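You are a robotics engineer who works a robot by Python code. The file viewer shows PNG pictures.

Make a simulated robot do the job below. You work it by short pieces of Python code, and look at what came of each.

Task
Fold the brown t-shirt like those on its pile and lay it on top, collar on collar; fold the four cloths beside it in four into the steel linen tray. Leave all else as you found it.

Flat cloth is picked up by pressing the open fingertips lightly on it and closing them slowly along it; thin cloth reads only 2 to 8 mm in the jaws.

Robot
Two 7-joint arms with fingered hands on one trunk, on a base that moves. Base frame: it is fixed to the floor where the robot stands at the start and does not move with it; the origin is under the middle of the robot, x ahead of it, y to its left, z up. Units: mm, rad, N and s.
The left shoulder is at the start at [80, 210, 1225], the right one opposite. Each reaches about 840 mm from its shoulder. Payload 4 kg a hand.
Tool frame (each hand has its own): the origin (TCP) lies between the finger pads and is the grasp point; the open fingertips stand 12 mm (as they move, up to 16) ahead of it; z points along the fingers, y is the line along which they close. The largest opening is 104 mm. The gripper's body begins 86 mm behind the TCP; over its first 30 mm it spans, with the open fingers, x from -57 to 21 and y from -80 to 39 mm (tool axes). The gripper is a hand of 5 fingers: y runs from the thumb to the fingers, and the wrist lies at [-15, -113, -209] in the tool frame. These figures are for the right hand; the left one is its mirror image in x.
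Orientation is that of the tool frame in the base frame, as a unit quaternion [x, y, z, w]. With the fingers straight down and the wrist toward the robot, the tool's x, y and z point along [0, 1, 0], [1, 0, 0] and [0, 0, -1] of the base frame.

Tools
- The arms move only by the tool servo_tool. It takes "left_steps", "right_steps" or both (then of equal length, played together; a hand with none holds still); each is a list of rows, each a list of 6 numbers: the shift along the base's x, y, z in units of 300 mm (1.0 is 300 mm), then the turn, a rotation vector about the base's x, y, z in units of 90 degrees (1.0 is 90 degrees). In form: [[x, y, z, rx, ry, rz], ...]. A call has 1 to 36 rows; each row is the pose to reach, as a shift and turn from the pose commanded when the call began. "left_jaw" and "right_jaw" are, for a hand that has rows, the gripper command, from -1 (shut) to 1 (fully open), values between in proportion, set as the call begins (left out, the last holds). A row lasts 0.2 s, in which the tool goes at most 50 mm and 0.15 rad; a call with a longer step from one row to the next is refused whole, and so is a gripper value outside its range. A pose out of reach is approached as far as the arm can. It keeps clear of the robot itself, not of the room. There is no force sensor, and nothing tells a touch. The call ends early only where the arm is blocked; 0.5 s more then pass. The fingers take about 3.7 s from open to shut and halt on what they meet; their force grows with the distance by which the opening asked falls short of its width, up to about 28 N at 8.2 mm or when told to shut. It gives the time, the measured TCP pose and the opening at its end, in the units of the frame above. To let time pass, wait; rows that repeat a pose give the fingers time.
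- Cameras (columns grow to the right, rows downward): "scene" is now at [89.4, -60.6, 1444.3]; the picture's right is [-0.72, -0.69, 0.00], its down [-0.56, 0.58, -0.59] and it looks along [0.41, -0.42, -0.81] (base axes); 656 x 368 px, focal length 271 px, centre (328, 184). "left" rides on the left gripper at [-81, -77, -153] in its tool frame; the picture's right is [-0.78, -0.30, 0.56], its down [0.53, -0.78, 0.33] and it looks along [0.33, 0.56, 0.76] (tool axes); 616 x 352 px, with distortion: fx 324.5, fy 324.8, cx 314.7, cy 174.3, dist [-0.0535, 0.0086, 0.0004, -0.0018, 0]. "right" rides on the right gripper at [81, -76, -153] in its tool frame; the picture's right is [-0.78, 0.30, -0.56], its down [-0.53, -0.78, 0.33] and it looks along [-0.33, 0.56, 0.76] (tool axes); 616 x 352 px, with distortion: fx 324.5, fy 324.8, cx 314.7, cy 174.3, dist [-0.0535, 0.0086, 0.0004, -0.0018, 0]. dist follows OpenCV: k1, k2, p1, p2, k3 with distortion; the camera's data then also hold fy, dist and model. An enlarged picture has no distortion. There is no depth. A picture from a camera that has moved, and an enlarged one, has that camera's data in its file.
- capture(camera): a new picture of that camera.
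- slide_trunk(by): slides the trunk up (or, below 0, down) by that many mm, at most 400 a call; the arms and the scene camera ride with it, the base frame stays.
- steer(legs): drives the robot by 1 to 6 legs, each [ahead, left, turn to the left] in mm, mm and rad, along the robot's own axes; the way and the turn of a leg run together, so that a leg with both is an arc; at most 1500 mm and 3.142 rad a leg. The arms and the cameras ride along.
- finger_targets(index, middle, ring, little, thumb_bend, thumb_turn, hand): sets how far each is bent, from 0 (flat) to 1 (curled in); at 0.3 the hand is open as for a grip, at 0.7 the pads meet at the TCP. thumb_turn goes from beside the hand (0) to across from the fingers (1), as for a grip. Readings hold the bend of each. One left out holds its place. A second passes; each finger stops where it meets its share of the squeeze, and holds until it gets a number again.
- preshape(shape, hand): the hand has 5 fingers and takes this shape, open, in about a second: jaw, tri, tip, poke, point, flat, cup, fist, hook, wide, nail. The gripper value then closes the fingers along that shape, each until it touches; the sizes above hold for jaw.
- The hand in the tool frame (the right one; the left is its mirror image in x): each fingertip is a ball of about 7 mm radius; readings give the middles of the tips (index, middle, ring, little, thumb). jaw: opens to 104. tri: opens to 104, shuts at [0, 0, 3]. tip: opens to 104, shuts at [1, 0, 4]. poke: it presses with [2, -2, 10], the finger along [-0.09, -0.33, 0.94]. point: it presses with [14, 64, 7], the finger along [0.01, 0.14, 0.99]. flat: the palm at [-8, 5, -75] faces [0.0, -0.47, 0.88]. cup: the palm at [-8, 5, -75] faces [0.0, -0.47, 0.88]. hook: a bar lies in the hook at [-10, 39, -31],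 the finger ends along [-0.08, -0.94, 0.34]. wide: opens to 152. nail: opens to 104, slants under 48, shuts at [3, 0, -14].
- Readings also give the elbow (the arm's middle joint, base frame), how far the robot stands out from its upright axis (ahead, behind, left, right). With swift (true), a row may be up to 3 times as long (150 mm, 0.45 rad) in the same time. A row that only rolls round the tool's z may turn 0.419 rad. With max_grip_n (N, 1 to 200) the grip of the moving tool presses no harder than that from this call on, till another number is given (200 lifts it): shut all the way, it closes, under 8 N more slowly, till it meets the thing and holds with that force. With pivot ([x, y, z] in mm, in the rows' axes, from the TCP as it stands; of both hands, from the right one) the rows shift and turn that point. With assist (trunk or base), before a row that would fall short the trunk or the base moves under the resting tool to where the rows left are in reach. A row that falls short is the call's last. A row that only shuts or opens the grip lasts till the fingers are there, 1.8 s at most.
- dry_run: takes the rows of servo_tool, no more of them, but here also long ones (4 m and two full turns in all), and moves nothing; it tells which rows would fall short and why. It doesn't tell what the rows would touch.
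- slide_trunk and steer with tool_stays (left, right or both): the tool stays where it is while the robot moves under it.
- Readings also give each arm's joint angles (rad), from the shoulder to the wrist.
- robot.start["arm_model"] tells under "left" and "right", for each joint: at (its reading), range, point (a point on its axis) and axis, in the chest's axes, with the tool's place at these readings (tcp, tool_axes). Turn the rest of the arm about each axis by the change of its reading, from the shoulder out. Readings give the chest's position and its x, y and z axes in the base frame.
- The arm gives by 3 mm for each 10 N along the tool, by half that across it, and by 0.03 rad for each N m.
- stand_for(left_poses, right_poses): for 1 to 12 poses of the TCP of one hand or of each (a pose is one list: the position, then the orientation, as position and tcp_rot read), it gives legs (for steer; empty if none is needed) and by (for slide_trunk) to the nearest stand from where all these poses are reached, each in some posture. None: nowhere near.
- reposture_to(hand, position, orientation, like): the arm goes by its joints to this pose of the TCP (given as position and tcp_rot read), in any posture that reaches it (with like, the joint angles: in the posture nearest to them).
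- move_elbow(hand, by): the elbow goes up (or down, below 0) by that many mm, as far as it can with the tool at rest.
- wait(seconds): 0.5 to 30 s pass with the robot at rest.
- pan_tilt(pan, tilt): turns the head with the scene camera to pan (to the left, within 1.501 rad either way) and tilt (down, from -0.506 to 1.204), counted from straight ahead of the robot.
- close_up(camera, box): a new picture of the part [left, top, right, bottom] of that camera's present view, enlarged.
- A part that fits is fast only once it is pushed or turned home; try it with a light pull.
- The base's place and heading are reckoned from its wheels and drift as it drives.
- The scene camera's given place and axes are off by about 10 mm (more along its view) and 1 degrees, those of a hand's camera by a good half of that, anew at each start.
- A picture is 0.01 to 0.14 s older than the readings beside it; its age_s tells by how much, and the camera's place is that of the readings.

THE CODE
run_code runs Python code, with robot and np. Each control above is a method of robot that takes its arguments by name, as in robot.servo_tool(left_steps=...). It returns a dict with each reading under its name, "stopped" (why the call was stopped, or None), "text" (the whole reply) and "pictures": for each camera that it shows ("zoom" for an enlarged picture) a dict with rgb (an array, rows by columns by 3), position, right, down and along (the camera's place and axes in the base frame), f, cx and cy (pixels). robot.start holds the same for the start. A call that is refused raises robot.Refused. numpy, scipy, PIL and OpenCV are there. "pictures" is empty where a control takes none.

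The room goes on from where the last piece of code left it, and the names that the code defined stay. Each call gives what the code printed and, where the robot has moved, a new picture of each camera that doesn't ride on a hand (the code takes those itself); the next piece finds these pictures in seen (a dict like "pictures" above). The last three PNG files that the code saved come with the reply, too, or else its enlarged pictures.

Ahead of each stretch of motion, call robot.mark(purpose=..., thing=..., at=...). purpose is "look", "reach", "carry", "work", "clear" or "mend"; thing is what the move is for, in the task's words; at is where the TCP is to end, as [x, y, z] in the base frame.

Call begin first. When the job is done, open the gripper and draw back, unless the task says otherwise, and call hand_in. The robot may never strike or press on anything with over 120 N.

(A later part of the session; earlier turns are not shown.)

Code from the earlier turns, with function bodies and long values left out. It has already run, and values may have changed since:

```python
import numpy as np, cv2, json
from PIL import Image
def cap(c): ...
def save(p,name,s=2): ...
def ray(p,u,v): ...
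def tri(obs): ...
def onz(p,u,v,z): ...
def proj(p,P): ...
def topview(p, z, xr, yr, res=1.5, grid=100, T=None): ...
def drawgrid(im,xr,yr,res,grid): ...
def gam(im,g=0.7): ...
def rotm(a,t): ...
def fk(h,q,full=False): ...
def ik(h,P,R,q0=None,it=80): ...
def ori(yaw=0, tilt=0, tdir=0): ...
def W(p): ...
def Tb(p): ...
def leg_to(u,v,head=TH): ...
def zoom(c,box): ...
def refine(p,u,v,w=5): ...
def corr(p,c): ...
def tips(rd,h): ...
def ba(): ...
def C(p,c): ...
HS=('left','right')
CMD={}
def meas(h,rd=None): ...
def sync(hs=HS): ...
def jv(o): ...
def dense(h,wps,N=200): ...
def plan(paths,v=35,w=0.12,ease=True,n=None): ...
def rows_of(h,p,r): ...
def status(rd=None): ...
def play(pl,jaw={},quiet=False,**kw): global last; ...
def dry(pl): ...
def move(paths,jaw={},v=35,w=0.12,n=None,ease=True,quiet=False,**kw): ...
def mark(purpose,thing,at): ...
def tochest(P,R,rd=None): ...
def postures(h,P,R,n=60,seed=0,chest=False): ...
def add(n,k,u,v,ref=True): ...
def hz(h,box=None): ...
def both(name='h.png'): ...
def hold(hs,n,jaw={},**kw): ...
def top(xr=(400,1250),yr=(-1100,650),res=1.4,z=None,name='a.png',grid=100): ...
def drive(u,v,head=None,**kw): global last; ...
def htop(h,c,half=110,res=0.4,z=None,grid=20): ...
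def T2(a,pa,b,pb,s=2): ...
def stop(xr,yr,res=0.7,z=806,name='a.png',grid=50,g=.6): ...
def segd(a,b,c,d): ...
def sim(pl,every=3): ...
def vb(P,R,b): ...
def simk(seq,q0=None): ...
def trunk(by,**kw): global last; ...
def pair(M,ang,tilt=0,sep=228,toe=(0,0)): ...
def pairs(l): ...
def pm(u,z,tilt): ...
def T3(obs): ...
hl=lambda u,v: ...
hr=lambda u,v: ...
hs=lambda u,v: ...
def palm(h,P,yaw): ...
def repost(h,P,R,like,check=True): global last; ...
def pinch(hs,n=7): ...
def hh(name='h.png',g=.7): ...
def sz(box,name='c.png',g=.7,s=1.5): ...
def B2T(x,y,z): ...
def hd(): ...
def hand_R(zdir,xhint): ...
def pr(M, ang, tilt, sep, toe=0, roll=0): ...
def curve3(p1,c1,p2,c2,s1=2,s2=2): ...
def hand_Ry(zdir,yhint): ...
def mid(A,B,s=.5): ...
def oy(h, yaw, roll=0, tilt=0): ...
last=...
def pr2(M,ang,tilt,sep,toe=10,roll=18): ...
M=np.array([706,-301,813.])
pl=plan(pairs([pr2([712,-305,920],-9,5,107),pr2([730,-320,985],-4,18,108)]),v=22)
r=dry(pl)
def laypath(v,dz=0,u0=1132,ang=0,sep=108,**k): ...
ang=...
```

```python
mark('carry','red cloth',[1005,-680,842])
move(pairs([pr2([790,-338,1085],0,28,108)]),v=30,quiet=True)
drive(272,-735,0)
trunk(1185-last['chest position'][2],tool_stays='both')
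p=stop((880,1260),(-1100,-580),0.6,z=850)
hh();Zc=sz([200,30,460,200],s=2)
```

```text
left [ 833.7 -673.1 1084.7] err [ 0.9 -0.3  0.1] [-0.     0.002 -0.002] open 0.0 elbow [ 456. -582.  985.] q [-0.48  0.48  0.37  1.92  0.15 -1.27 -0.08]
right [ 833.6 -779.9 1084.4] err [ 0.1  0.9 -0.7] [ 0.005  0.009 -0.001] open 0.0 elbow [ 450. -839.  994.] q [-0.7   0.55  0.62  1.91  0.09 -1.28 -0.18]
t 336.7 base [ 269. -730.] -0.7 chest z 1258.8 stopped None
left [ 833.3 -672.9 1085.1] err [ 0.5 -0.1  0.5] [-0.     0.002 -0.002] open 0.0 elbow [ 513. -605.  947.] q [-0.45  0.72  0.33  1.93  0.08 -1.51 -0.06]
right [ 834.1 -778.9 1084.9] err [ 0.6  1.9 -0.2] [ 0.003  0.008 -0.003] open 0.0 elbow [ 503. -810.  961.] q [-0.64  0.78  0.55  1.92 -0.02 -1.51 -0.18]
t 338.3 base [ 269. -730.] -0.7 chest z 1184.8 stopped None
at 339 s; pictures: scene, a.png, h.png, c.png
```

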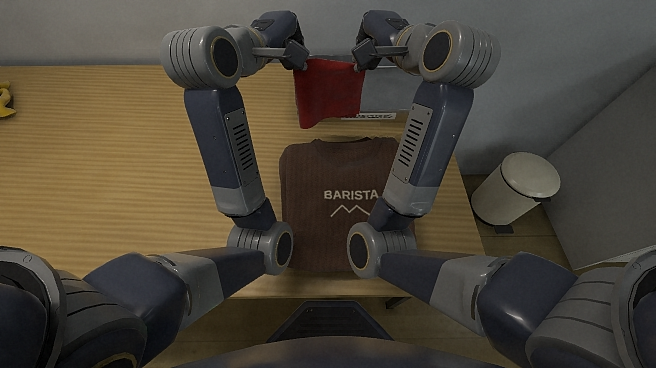

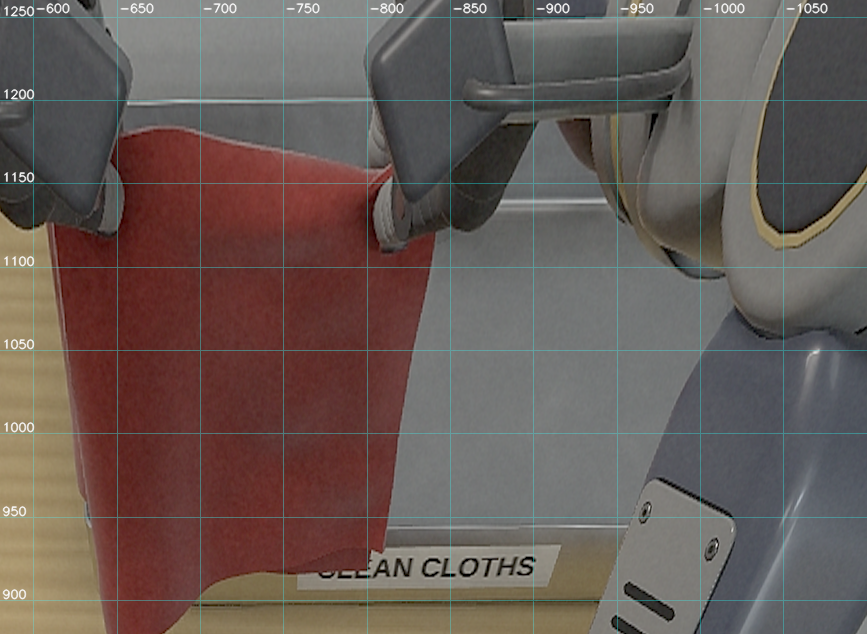

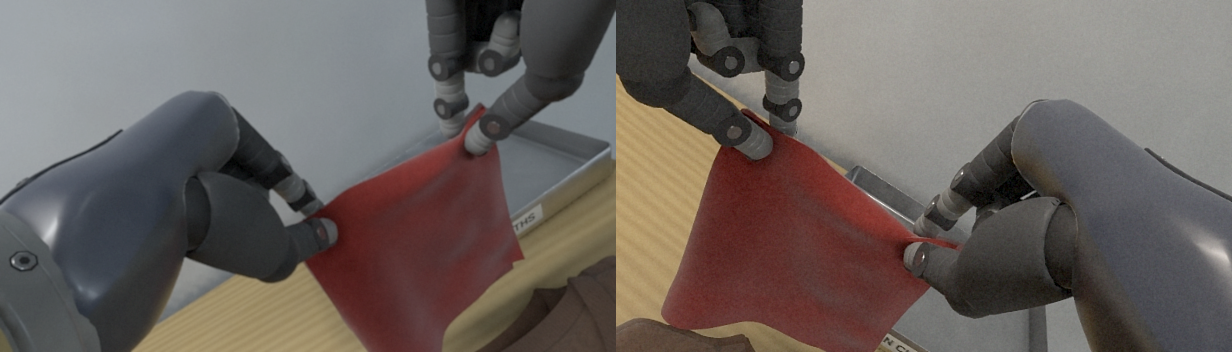

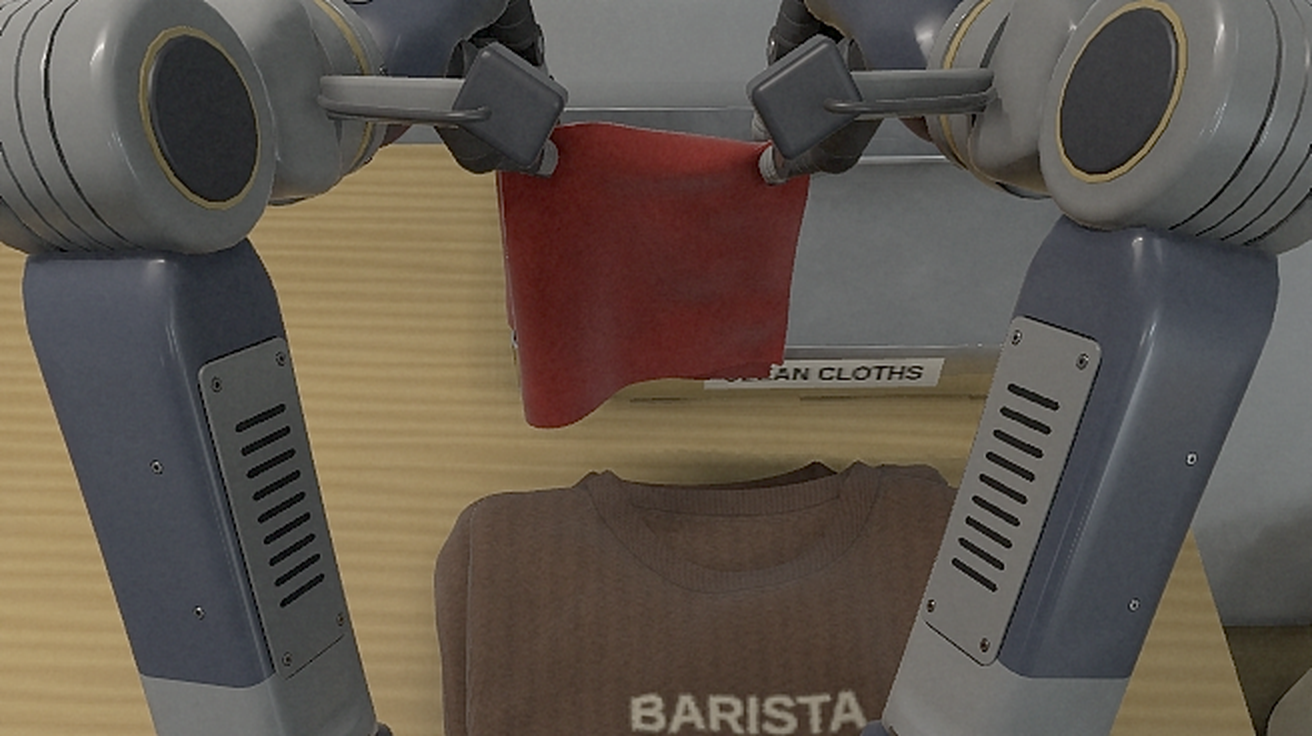

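```python
vv=-728
pl=plan(pairs([pr2([1000,vv,1050],0,42,108),pr2([1122,vv,985],0,52,108)]),v=32)
r=dry(pl);sim(pl,20)
if 'every row is in reach' in r['text']:
    play(pl);hh();Zc=sz([260,20,400,140],s=2);Rf=C(cap('right'),'right');Lf=C(cap('left'),'left')
```

```text
12 rows: every row is in reach
left fingertips at the last pose, as now bent (base frame): [[776.0, -1065.0, 988.0], [744.0, -1018.0, 1020.0], [750.0, -1001.0, 1022.0], [755.0, -990.0, 1022.0], [764.0, -1058.0, 976.0]]
right fingertips at the last pose, as now bent (base frame): [[733.0, -1154.0, 985.0], [681.0, -1164.0, 1019.0], [673.0, -1181.0, 1022.0], [668.0, -1193.0, 1022.0], [722.0, -1154.0, 973.0]]
0  l [ 845. -673. 1084.] e0/0.00 elb[ 242.  125. -237.] q4 1.89 q6 -1.46 | r [ 846. -781. 1084.] e0/0.00 elb[ 234.  -83. -224.] q4 1.88 q6 -1.46 | gap 28 4 4
11  l [1122. -674.  985.] e0/0.00 elb[ 335.  167. -151.] q4 0.39 q6 -0.29 | r [1122. -782.  985.] e0/0.00 elb[ 335. -149. -143.] q4 0.37 q6 -0.34 | gap 28 4 4
left [1124.5 -673.8  983.9] err [ 2.5  0.2 -1.1] [-0.002 -0.001 -0.003] open 0.0 elbow [ 607. -565. 1035.] q [-0.16  1.11  0.29  0.39  1.47 -0.31 -1.69]
right [1122.  -779.3  984.1] err [-0.   2.7 -0.9] [0.004 0.007 0.002] open 0.0 elbow [ 605. -877. 1038.] q [-0.2   1.12  0.46  0.4   1.3  -0.34 -1.66]
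t 342.1 base [ 269. -730.] -0.7 chest z 1184.9 stopped None
at 343 s; pictures: scene, h.png, c.png
```

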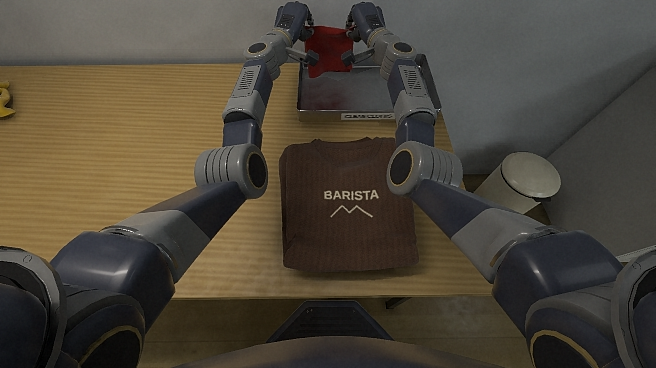

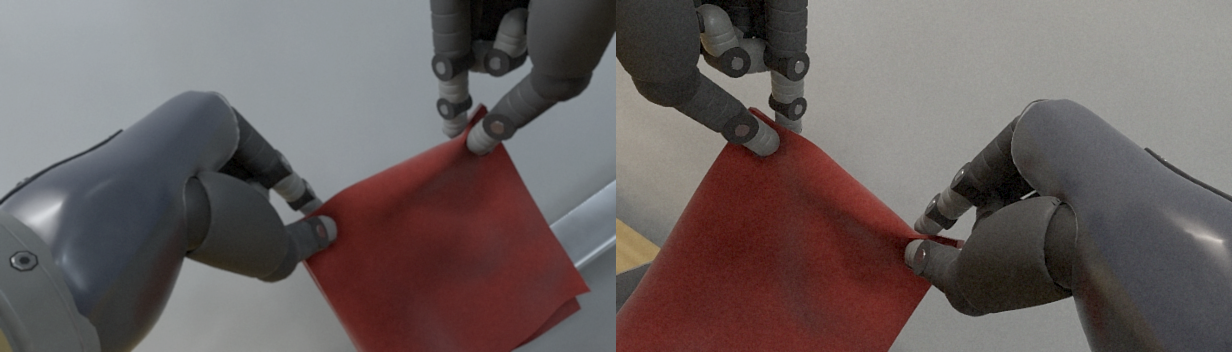

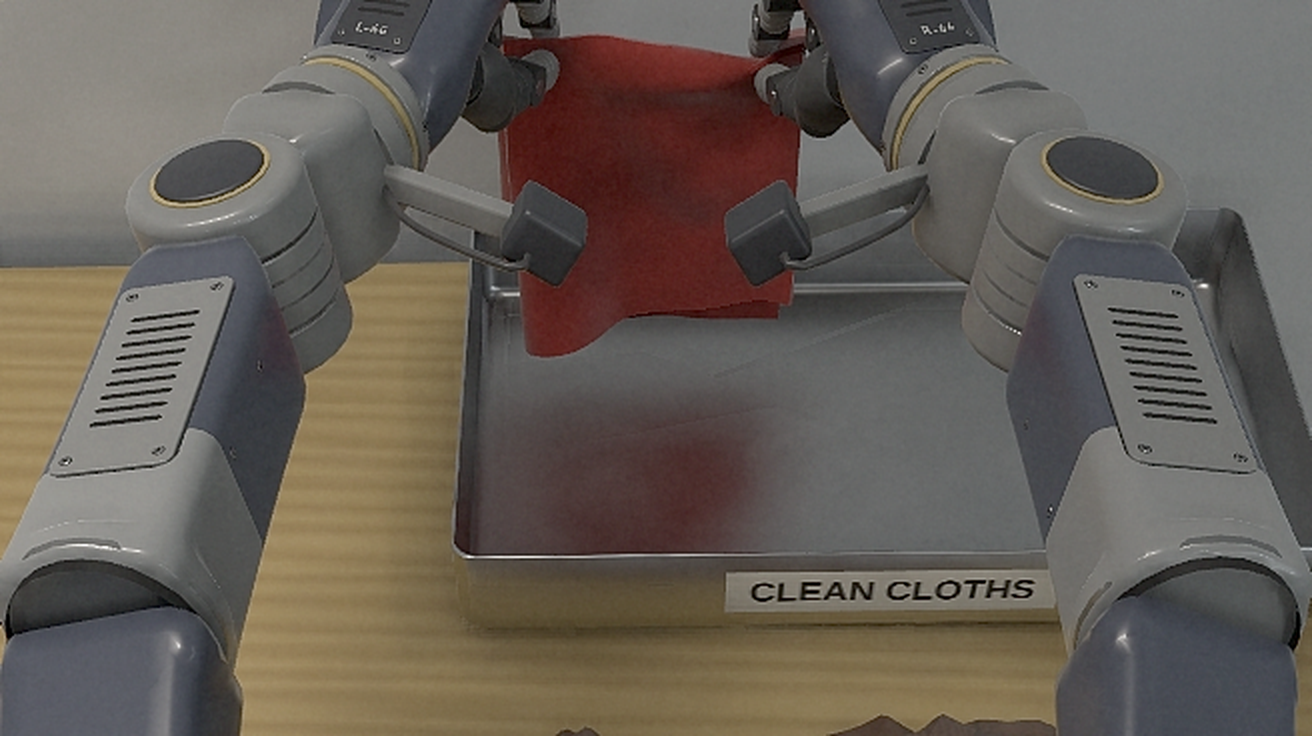

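```python
print(T3([(Zc,792/2,303/2),(Lf,589,290)]),T3([(Zc,778/2,318/2),(Lf,579,307)]))
o,d=ray(Zc,555/2,355/2);o=Tb(o);d=Tb(d)
for u in (1060,1080,1100,1120): P=o+d*(u-o[0])/d[0];print(P.round(0),np.linalg.norm(P-CMD['left'][0]).round())
lay=[pr2([u,vv,z_],0,t,108) for u,z_,t in [(1124,945,52),(1100,926,50),(1065,903,45),(1030,872,38),(1003,842,30)]]
pl=plan(pairs(lay),v=20);r=dry(pl);sim(pl,3)
```

```text
(array([1121.9, -798.4,  850.3]), [0.6, 0.6]) (array([1131.6, -792.7,  834.7]), [0.0, 0.0])
[1060. -678.  868.] 133.0
[1080. -676.  852.] 139.0
[1100. -675.  837.] 150.0
[1120. -674.  821.] 164.0
12 rows: every row is in reach
left fingertips at the last pose, as now bent (base frame): [[667.0, -1019.0, 842.0], [649.0, -978.0, 889.0], [656.0, -962.0, 892.0], [661.0, -950.0, 892.0], [653.0, -1011.0, 837.0]]
right fingertips at the last pose, as now bent (base frame): [[624.0, -1108.0, 841.0], [586.0, -1124.0, 889.0], [579.0, -1141.0, 891.0], [574.0, -1153.0, 891.0], [610.0, -1106.0, 833.0]]
0  l [1123. -674.  976.] e0/0.00 elb[ 335.  162. -149.] q4 0.36 q6 -0.31 | r [1123. -782.  976.] e0/0.00 elb[ 336. -149. -142.] q4 0.34 q6 -0.35 | gap 28 4 4
3  l [1109. -674.  931.] e0/0.00 elb[ 324.  159. -165.] q4 0.35 q6 -0.34 | r [1109. -782.  931.] e0/0.00 elb[ 326. -147. -158.] q4 0.34 q6 -0.37 | gap 28 4 4
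6  l [1060. -674.  899.] e0/0.00 elb[ 280.  174. -220.] q4 0.72 q6 -0.30 | r [1060. -782.  899.] e0/0.00 elb[ 280. -150. -214.] q4 0.71 q6 -0.36 | gap 28 4 4
9  l [1018. -674.  860.] e0/0.00 elb[ 253.  167. -240.] q4 0.88 q6 -0.45 | r [1018. -782.  860.] e0/0.00 elb[ 253. -143. -235.] q4 0.87 q6 -0.48 | gap 28 4 4
11  l [1003. -674.  842.] e0/0.00 elb[ 247.  164. -244.] q4 0.91 q6 -0.52 | r [1003. -782.  842.] e0/0.00 elb[ 247. -140. -238.] q4 0.90 q6 -0.55 | gap 28 4 4
at 343 s; pictures: scene
```

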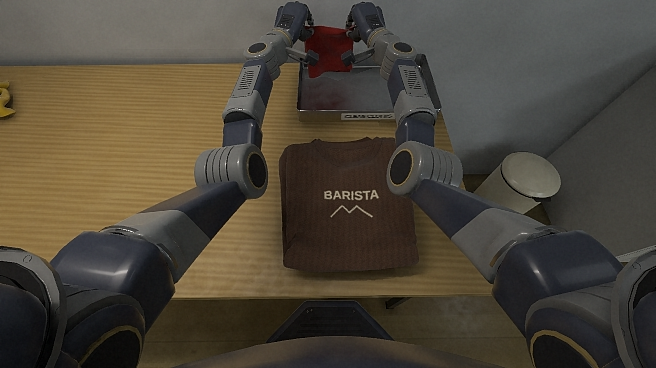

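```python
lay=[pr2([u,vv,z_],0,t,108) for u,z_,t in [(1123,942,52),(1075,933,50),(1028,912,44),(1002,875,36),(1000,842,30)]]
pl=plan(pairs(lay),v=20);r=dry(pl)
if 'every row is in reach' in r['text']:
    mark('carry','red cloth',[1000,-674,842]);play(pl);hh();Zc=sz([270,40,390,130],s=2)
```

```text
13 rows: every row is in reach
left fingertips at the last pose, as now bent (base frame): [[664.0, -1018.0, 842.0], [646.0, -977.0, 889.0], [653.0, -960.0, 892.0], [658.0, -949.0, 892.0], [651.0, -1010.0, 837.0]]
right fingertips at the last pose, as now bent (base frame): [[621.0, -1106.0, 841.0], [583.0, -1122.0, 889.0], [576.0, -1140.0, 891.0], [571.0, -1151.0, 891.0], [607.0, -1105.0, 833.0]]
left [1000.7 -673.7  842. ] err [0.7 0.3 0. ] [-0.004 -0.001 -0.001] open 0.0 elbow [ 517. -567.  939.] q [-0.25  0.68  0.27  0.93  0.51 -0.53 -0.55]
right [ 999.8 -779.5  841.3] err [-0.2  2.5 -0.7] [ 0.001  0.009 -0.006] open 0.0 elbow [ 515. -860.  947.] q [-0.38  0.71  0.52  0.92  0.43 -0.56 -0.65]
t 346.7 base [ 269. -730.] -0.7 chest z 1185.0 stopped None
at 347 s; pictures: scene, h.png, c.png
```

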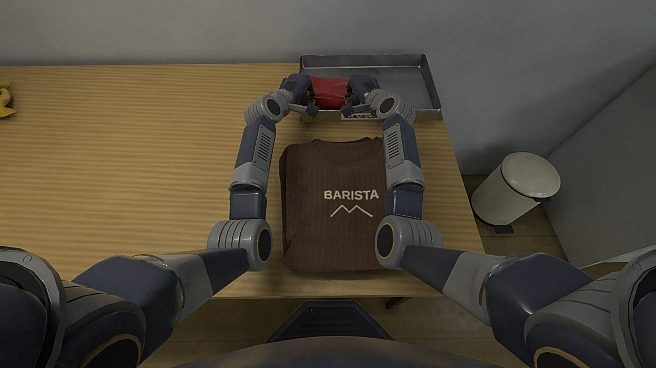

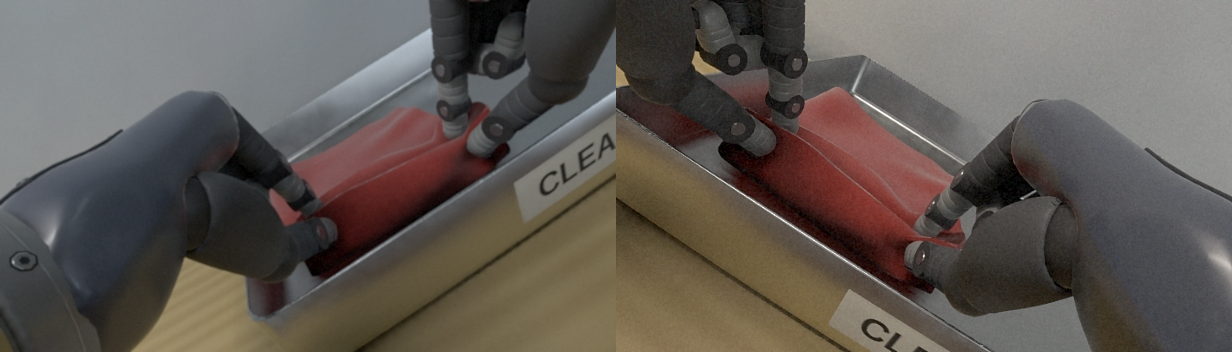

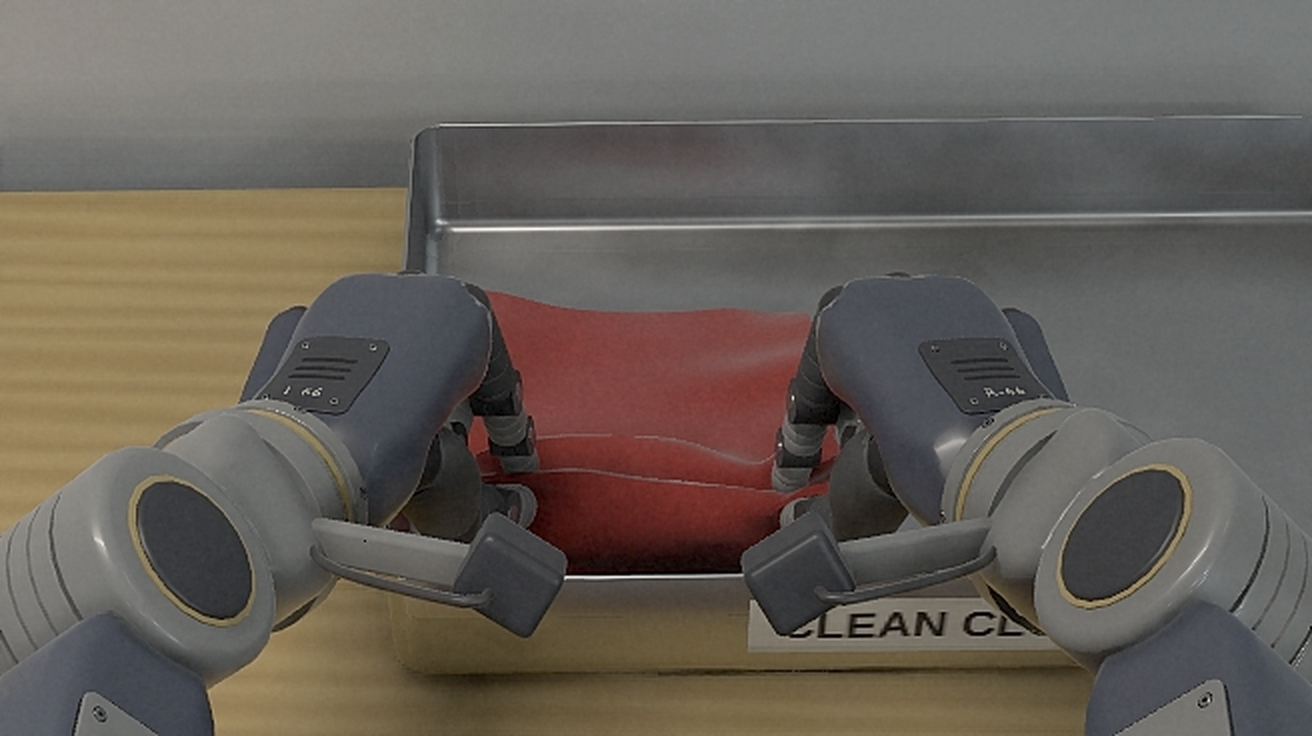

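```python
Lz=C(zoom('left',[240,80,540,290]),'left');Rz=C(zoom('right',[80,70,380,300]),'right')
Image.fromarray(gam(Lz['rgb'],.55)).resize((1232,704),Image.LANCZOS).save('h.png');Image.fromarray(gam(Rz['rgb'],.55)).resize((1232,704),Image.LANCZOS).save('a.png')
for x,y in [(490,293),(640,313),(800,315)]: print(Tb(onz(Zc,x/2,y/2,817)).round(0))
```

```text
[1136. -660.  817.]
[1123. -721.  817.]
[1122. -786.  817.]
at 347 s; pictures: h.png, a.png
```

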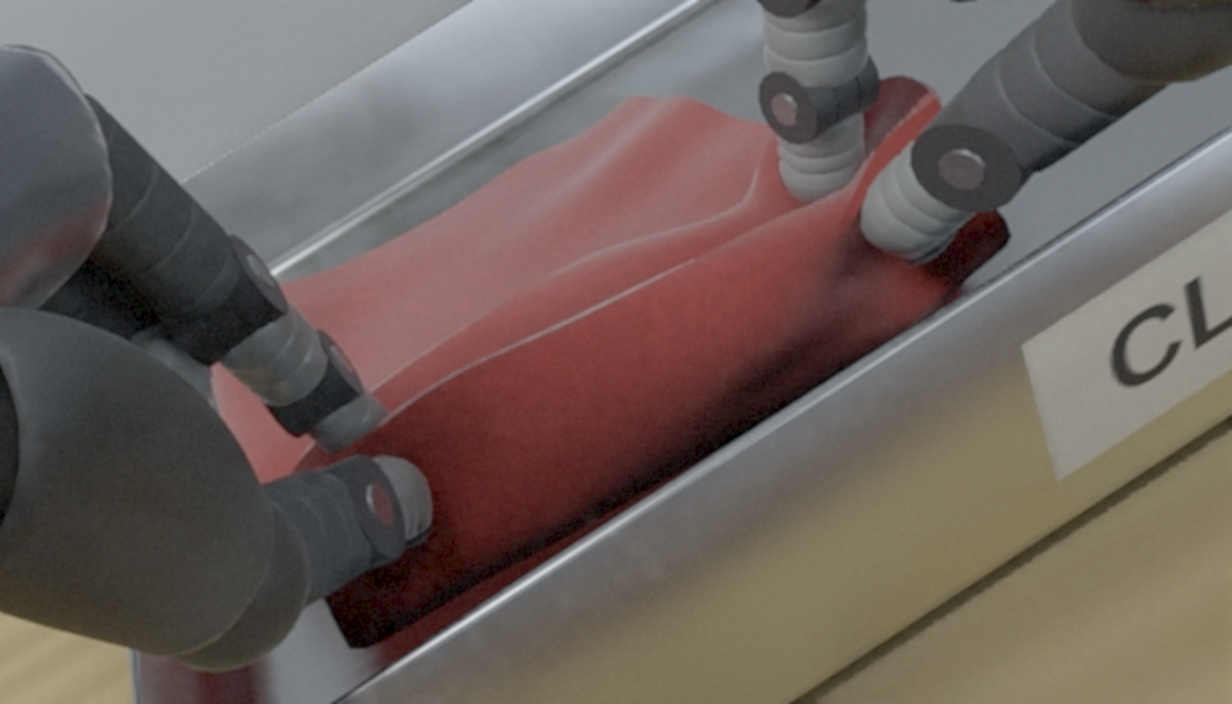

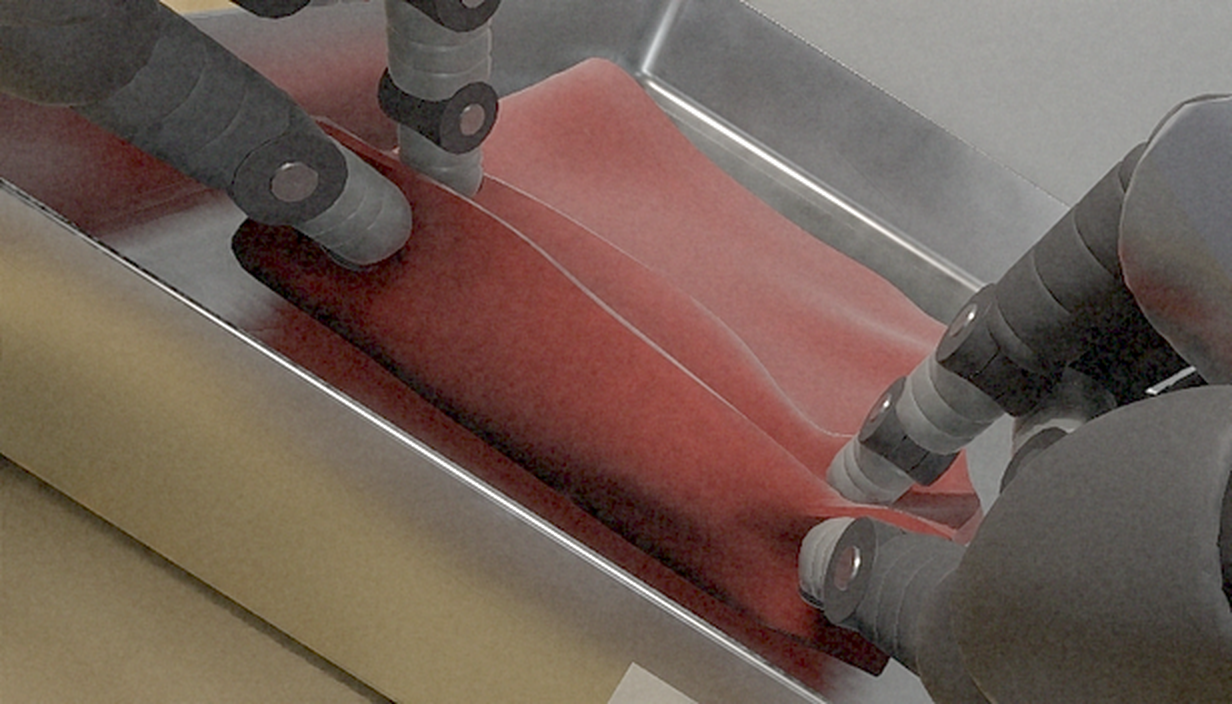

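```python
print('left bend',T3([(Lz,345/2,635/2),(Rz,235/2,245/2)]),'right bend',T3([(Lz,1007/2,235/2),(Rz,882/2,672/2)]))
print('far left corner',T3([(Zc,478/2,291/2),(Rz,595/2,60/2)]))
for x,y in [(690,98),(630,98)]: print(Tb(onz(Lz,x/2,y/2,820)).round(0))
curve3(Lz,[(450,375),(560,320),(690,262)],Rz,[(400,160),(470,200),(560,275),(700,385),(830,490)])
curve3(Lz,[(460,330),(560,272),(660,232)],Rz,[(485,178),(600,230),(700,300),(790,400),(830,435)])
```

```text
left bend (array([ 989.2, -657. ,  820.2]), [0.6, 0.6]) right bend (array([ 991.1, -798. ,  814.9]), [0.6, 0.6])
far left corner (array([1103.4, -657.7,  842.1]), [0.8, 0.8])
[1100. -800.  820.]
[1122. -793.  820.]
(450, 375) [([1007.1, -697.8, 842.5], 0.0)]
(560, 320) [([1002.6, -719.6, 842.8], 0.0)]
(690, 262) [([1008.7, -748.1, 834.5], 0.0)]
(460, 330) [([1086.5, -712.2, 804.5], 0.0)]
(560, 272) [([1044.1, -733.3, 827.5], 0.0)]
(660, 232) [([1028.3, -752.1, 831.9], 0.0)]
at 347 s; pictures: none, as the robot has not moved
```

```python
move(pairs([pr2([988,vv,856],0,22,108)]),v=10,quiet=True)
mark('clear','red cloth',[930,-640,980])
hold(HS,4,{'left':20,'right':20});both('a.png')
move(pairs([pr2([985,vv,890],0,22,112),pr2([900,vv,985],0,22,200,10,10)]),v=30)
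hh();Zc=sz([270,40,390,130],s=2)
```

```text
left [ 988.9 -673.2  856.2] err [0.9 0.8 0.2] [-0.    -0.003 -0.002] open 20.3 elbow [ 526. -573.  947.] q [-0.27  0.72  0.3   0.99  0.32 -0.74 -0.34]
right [ 988.1 -779.1  855.2] err [ 0.1  2.9 -0.8] [0.003 0.007 0.001] open 17.2 elbow [ 526. -855.  957.] q [-0.39  0.76  0.54  0.98  0.24 -0.76 -0.45]
t 349.7 base [ 269. -730.] -0.7 chest z 1185.0 stopped None
left [ 900.8 -627.7  985.9] err [0.8 0.3 0.9] [-0.004  0.002 -0.   ] open 20.2 elbow [ 506. -571.  933.] q [-0.29  0.64  0.26  1.64  0.1  -1.26 -0.15]
right [ 899.5 -825.9  985.1] err [-0.5  2.1  0.1] [ 0.005  0.011 -0.005] open 9.7 elbow [ 503. -847.  943.] q [-0.48  0.69  0.52  1.63  0.01 -1.27 -0.26]
t 352.1 base [ 269. -730.] -0.7 chest z 1184.9 stopped None
at 352 s; pictures: scene, a.png, h.png, c.png
```

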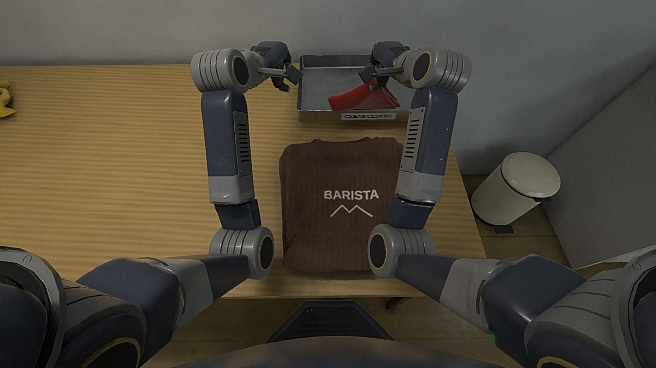

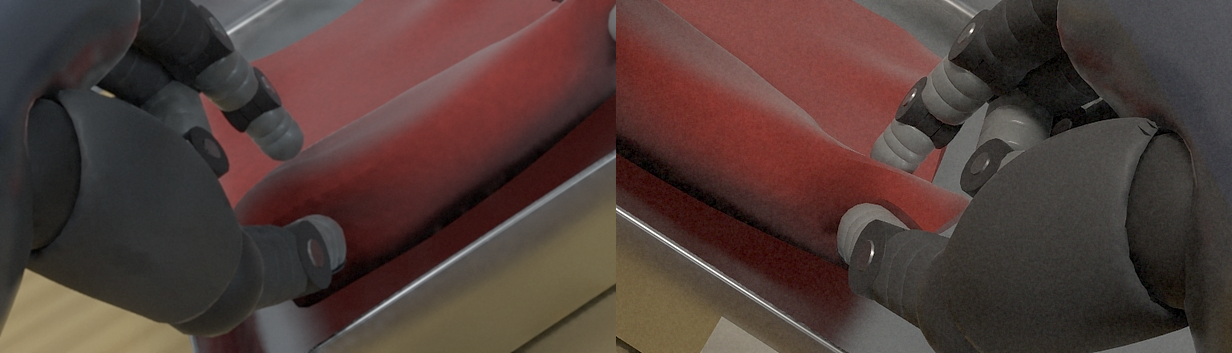

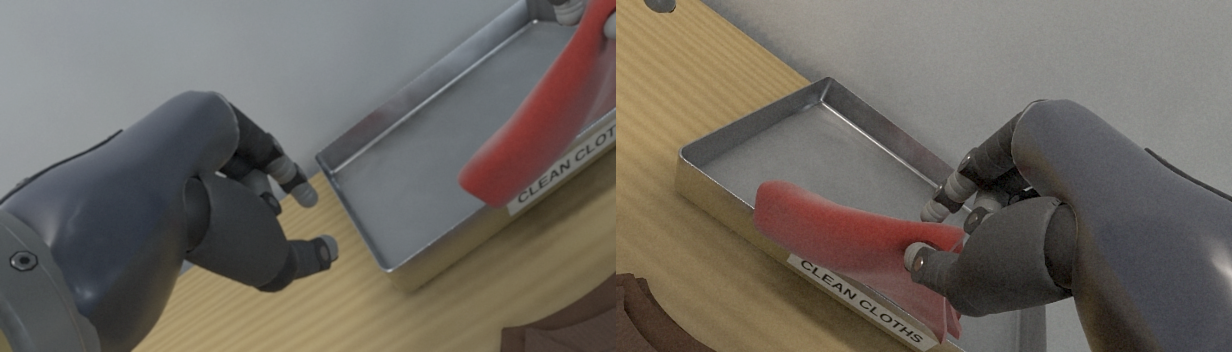

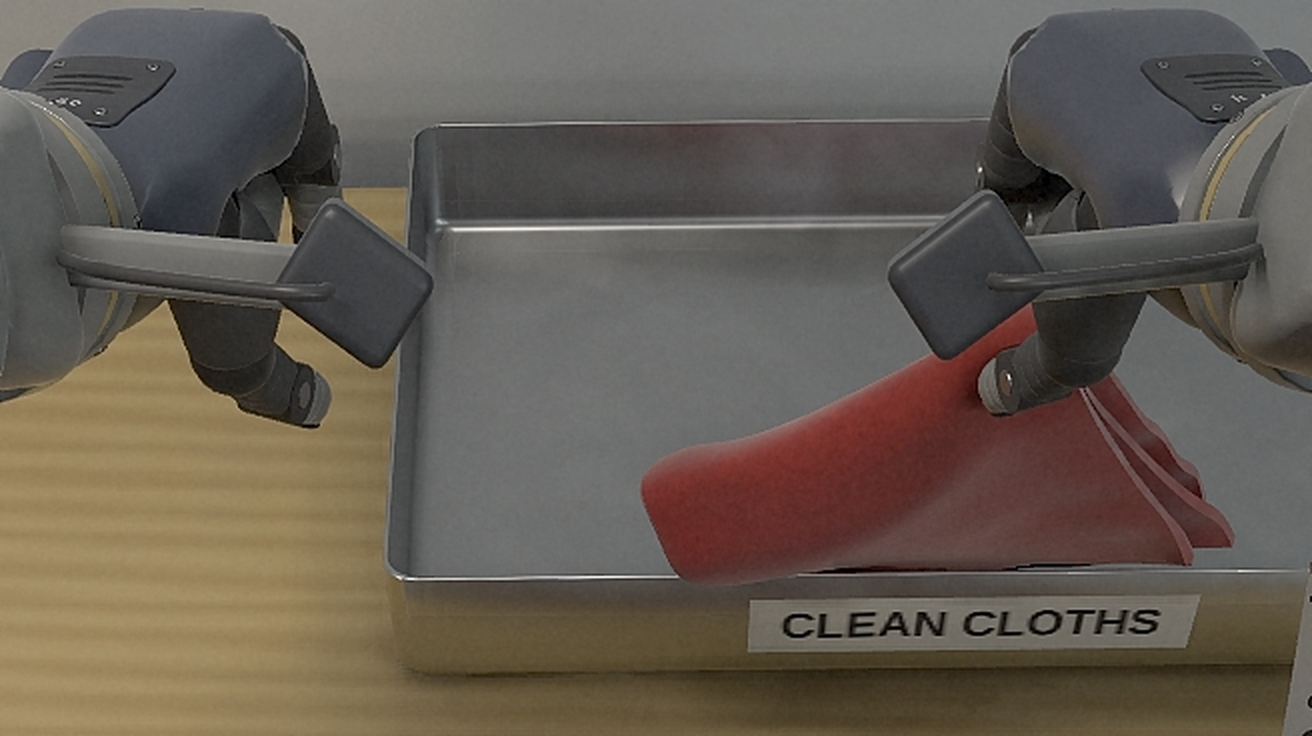

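```python
print(last['right_fingertips'],last['right_bend'])
mark('mend','red cloth',CMD['right'][0]);pinch(['right'],5);status()
Lz=C(zoom('left',[400,0,616,240]),'left');Rz=C(zoom('right',[100,150,420,352]),'right');Zc=sz([310,60,420,130],s=2)
Image.fromarray(gam(Lz['rgb'],.55)).resize((1232,704),Image.LANCZOS).save('h.png');Image.fromarray(gam(Rz['rgb'],.55)).resize((1232,704),Image.LANCZOS).save('a.png')
```

```text
[[0.5, 13.3, 4.9], [-9.1, -3.2, -49.2], [-25.0, -7.7, -56.7], [-35.9, -8.0, -62.8], [-0.3, -14.4, 3.0]] [0.64, 0.94, 0.96, 0.97, 0.66, 1.0]
right tips [0.1, 7.7, 3.3] [-8.3, -2.4, -57.5] [0.9, -7.5, 2.0]
left [ 899.9 -627.6  986. ] err [-0.1  0.4  1. ] [-0.004 -0.001 -0.   ] open 20.2 elbow [ 506. -570.  933.] q [-0.29  0.64  0.26  1.64  0.1  -1.26 -0.15]
right [ 899.9 -825.7  985. ] err [-0.1  2.3  0. ] [ 0.006  0.004 -0.006] open 6.2 elbow [ 502. -847.  942.] q [-0.48  0.69  0.52  1.63  0.01 -1.26 -0.26]
t 353.9 base [ 269. -730.] -0.7 chest z 1184.9 stopped None
at 354 s; pictures: scene, c.png, h.png, a.png
```

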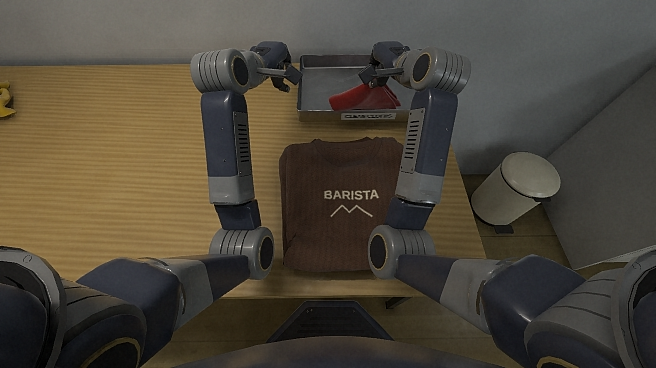

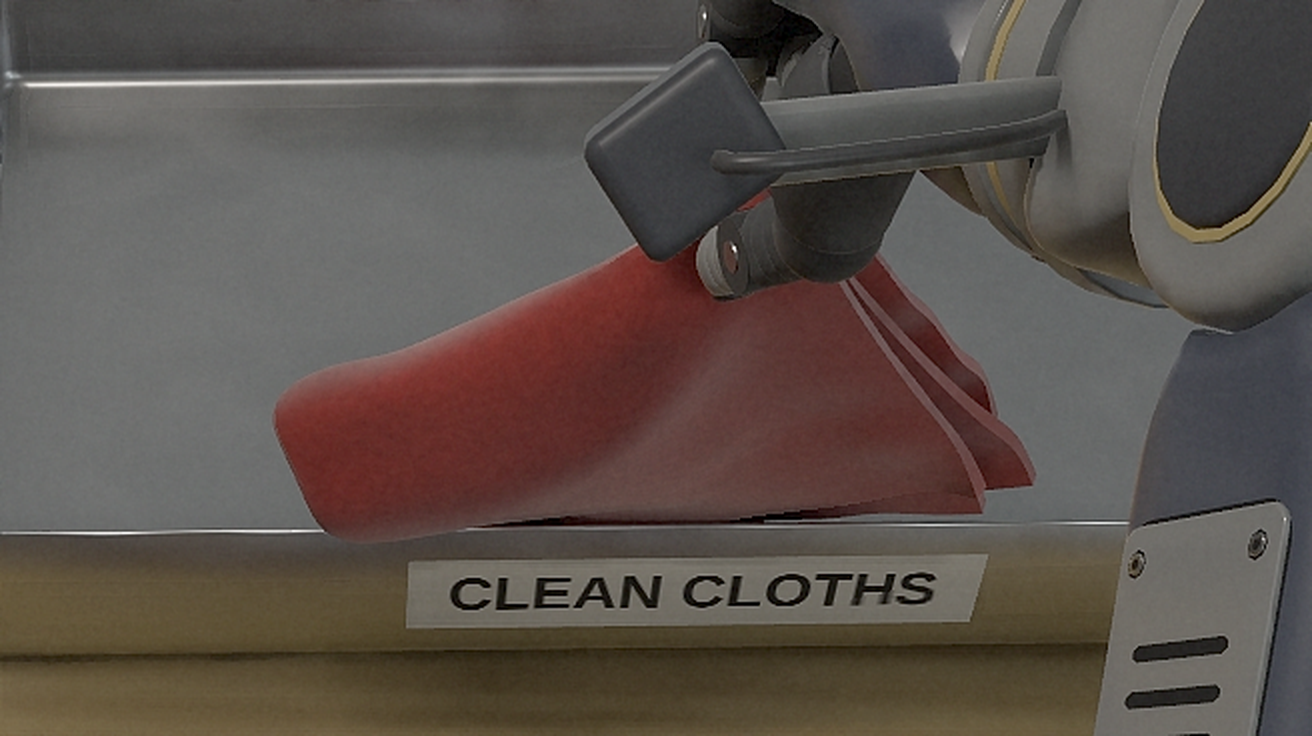

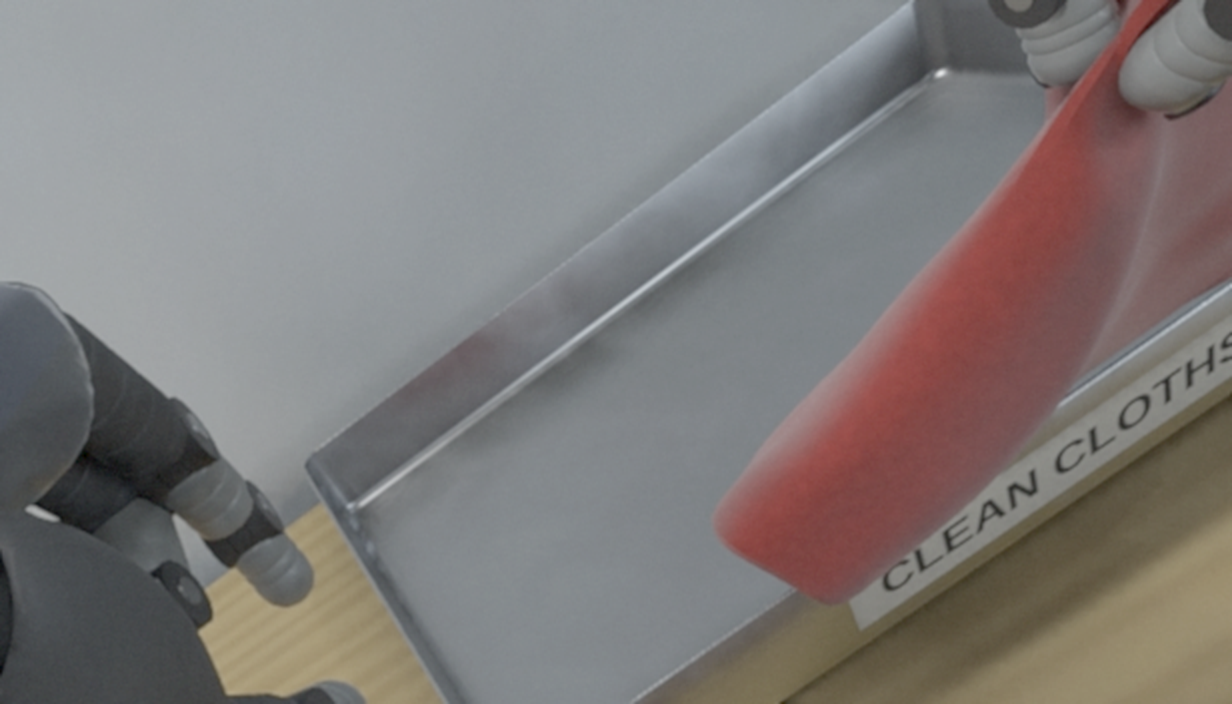

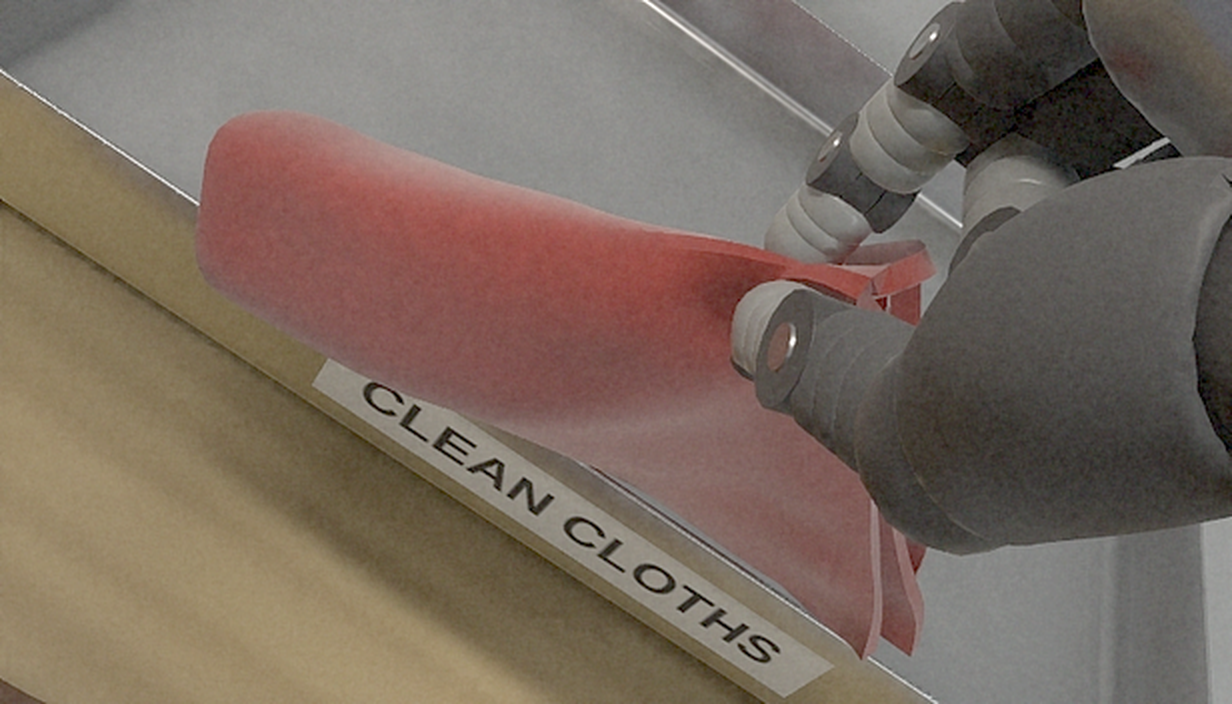

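```python
print('end top',T3([(Zc,280/2,410/2),(Lz,720/2,522/2),(Rz,222/2,135/2)]))
print('end low',T3([(Zc,330/2,530/2),(Lz,825/2,600/2),(Rz,200/2,265/2)]))
curve3(Rz,[(270,112),(350,135),(450,175),(600,215)],Zc,[(280,405),(310,375),(400,350),(500,305),(640,245)])
curve3(Rz,[(230,295),(330,360),(430,402)],Zc,[(320,525),(350,540),(400,537),(470,525),(560,495)])
print('corner',T3([(Zc,983/2,512/2),(Rz,866/2,657/2)]),T3([(Zc,1034/2,484/2),(Rz,912/2,653/2)]))
```

```text
end top (array([ 917.5, -724.9,  916.5]), [1.7, 4.0, 2.3])
end low (array([ 906.4, -736.1,  887.3]), [2.5, 0.5, 2.2])
(270, 112) [([914.9, -732.1, 928.4], 0.7)]
(350, 135) [([980.3, -727.6, 862.5], 0.0), ([943.9, -738.5, 903.9], 0.0)]
(450, 175) [([926.1, -764.9, 931.2], 0.0)]
(600, 215) [([916.1, -793.2, 956.0], 0.0)]
(230, 295) [([912.8, -740.4, 876.9], 0.0)]
(330, 360) [([911.8, -765.7, 879.1], 0.1)]
(430, 402) [([910.0, -788.2, 889.3], 0.1)]
corner (array([ 935.1, -913.5,  863.7]), [1.0, 1.0]) (array([ 945. , -927.7,  863. ]), [0.1, 0.1])
at 354 s; pictures: none, as the robot has not moved
```

```python
b=(269,-730,-0.7,1185)
GL=hand_Ry([0.15,-0.6,-0.8],[1,-0.1,0]);tg=np.array([918,-756,921.])
pl=plan({'left':[(tg-55*GL[:,2],GL)]},v=25)
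r=dry(pl);sim(pl,3);simk([(b,{'left':(tg-55*GL[:,2],GL)}),(b,{'left':(tg,GL)})])
```

```text
6 rows: every row is in reach
left fingertips at the last pose, as now bent (base frame): [[571.0, -1029.0, 965.0], [560.0, -985.0, 997.0], [564.0, -967.0, 992.0], [568.0, -955.0, 990.0], [539.0, -1016.0, 959.0]]
0  l [ 901. -637.  983.] e0/0.00 elb[ 235.  156. -251.] q4 1.62 q6 -1.26 | r [ 900. -828.  985.] e0/0.00 elb[ 231. -119. -242.] q4 1.63 q6 -1.26 | gap 70 4 4
3  l [ 907. -697.  970.] e0/0.00 elb[ 240.  138. -243.] q4 1.48 q6 -1.22 | r [ 900. -828.  985.] e0/0.00 elb[ 231. -119. -242.] q4 1.63 q6 -1.26 | gap 55 4 4
5  l [ 910. -723.  965.] e0/0.00 elb[ 240.  131. -240.] q4 1.41 q6 -1.19 | r [ 900. -828.  985.] e0/0.00 elb[ 231. -119. -242.] q4 1.63 q6 -1.26 | gap 51 3 3
(269, -730, -0.7, 1185)  l [ 641.   14. -220.] e0/0.00 elb[ 241.  132. -240.] q4 1.40 q6 -1.19 | r [ 627.  -98. -198.] e0/0.00 elb[ 231. -119. -242.] q4 1.63 q6 -1.26 | gap 60 3 3
(269, -730, -0.7, 1185)  l [ 649.  -18. -264.] e0/0.00 elb[ 230.  128. -246.] q4 1.28 q6 -1.02 | r [ 627.  -98. -198.] e0/0.00 elb[ 231. -119. -242.] q4 1.63 q6 -1.26 | gap 44 4 4
at 354 s; pictures: scene
```

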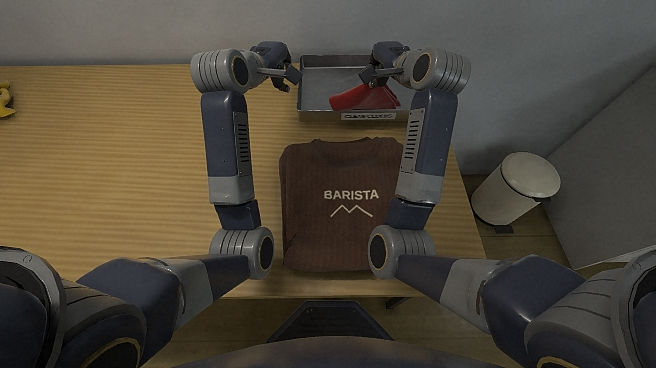

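```python
mark('mend','red cloth',tg)
move({'left':[(tg-55*GL[:,2],GL),(tg-12*GL[:,2],GL)]},{'left':58},v=20)
Lz=C(zoom('left',[230,120,480,320]),'left');Rz=C(zoom('right',[60,100,380,330]),'right');Zc=sz([300,55,410,125],s=2)
Image.fromarray(gam(Lz['rgb'],.55)).resize((1232,704),Image.LANCZOS).save('h.png');Image.fromarray(gam(Rz['rgb'],.55)).resize((1232,704),Image.LANCZOS).save('a.png')
print(Tb(tips(last,'left')).round(0)[[0,4]])
```

```text
left [ 916.1 -748.5  931.2] err [-0.1  0.4  0.7] [-0.005  0.002 -0.002] open 55.4 elbow [ 501. -604.  940.] q [-0.47  0.68  0.4   1.33  0.24 -1.07  0.22]
right [ 899.9 -826.   985.1] err [-0.1  2.   0.1] [ 0.006  0.004 -0.006] open 6.2 elbow [ 502. -847.  942.] q [-0.48  0.69  0.52  1.64  0.01 -1.26 -0.26]
t 356.2 base [ 269. -730.] -0.7 chest z 1185.1 stopped None
[[ 953. -750.  934.]
 [ 880. -751.  922.]]
at 356 s; pictures: scene, c.png, h.png, a.png
```

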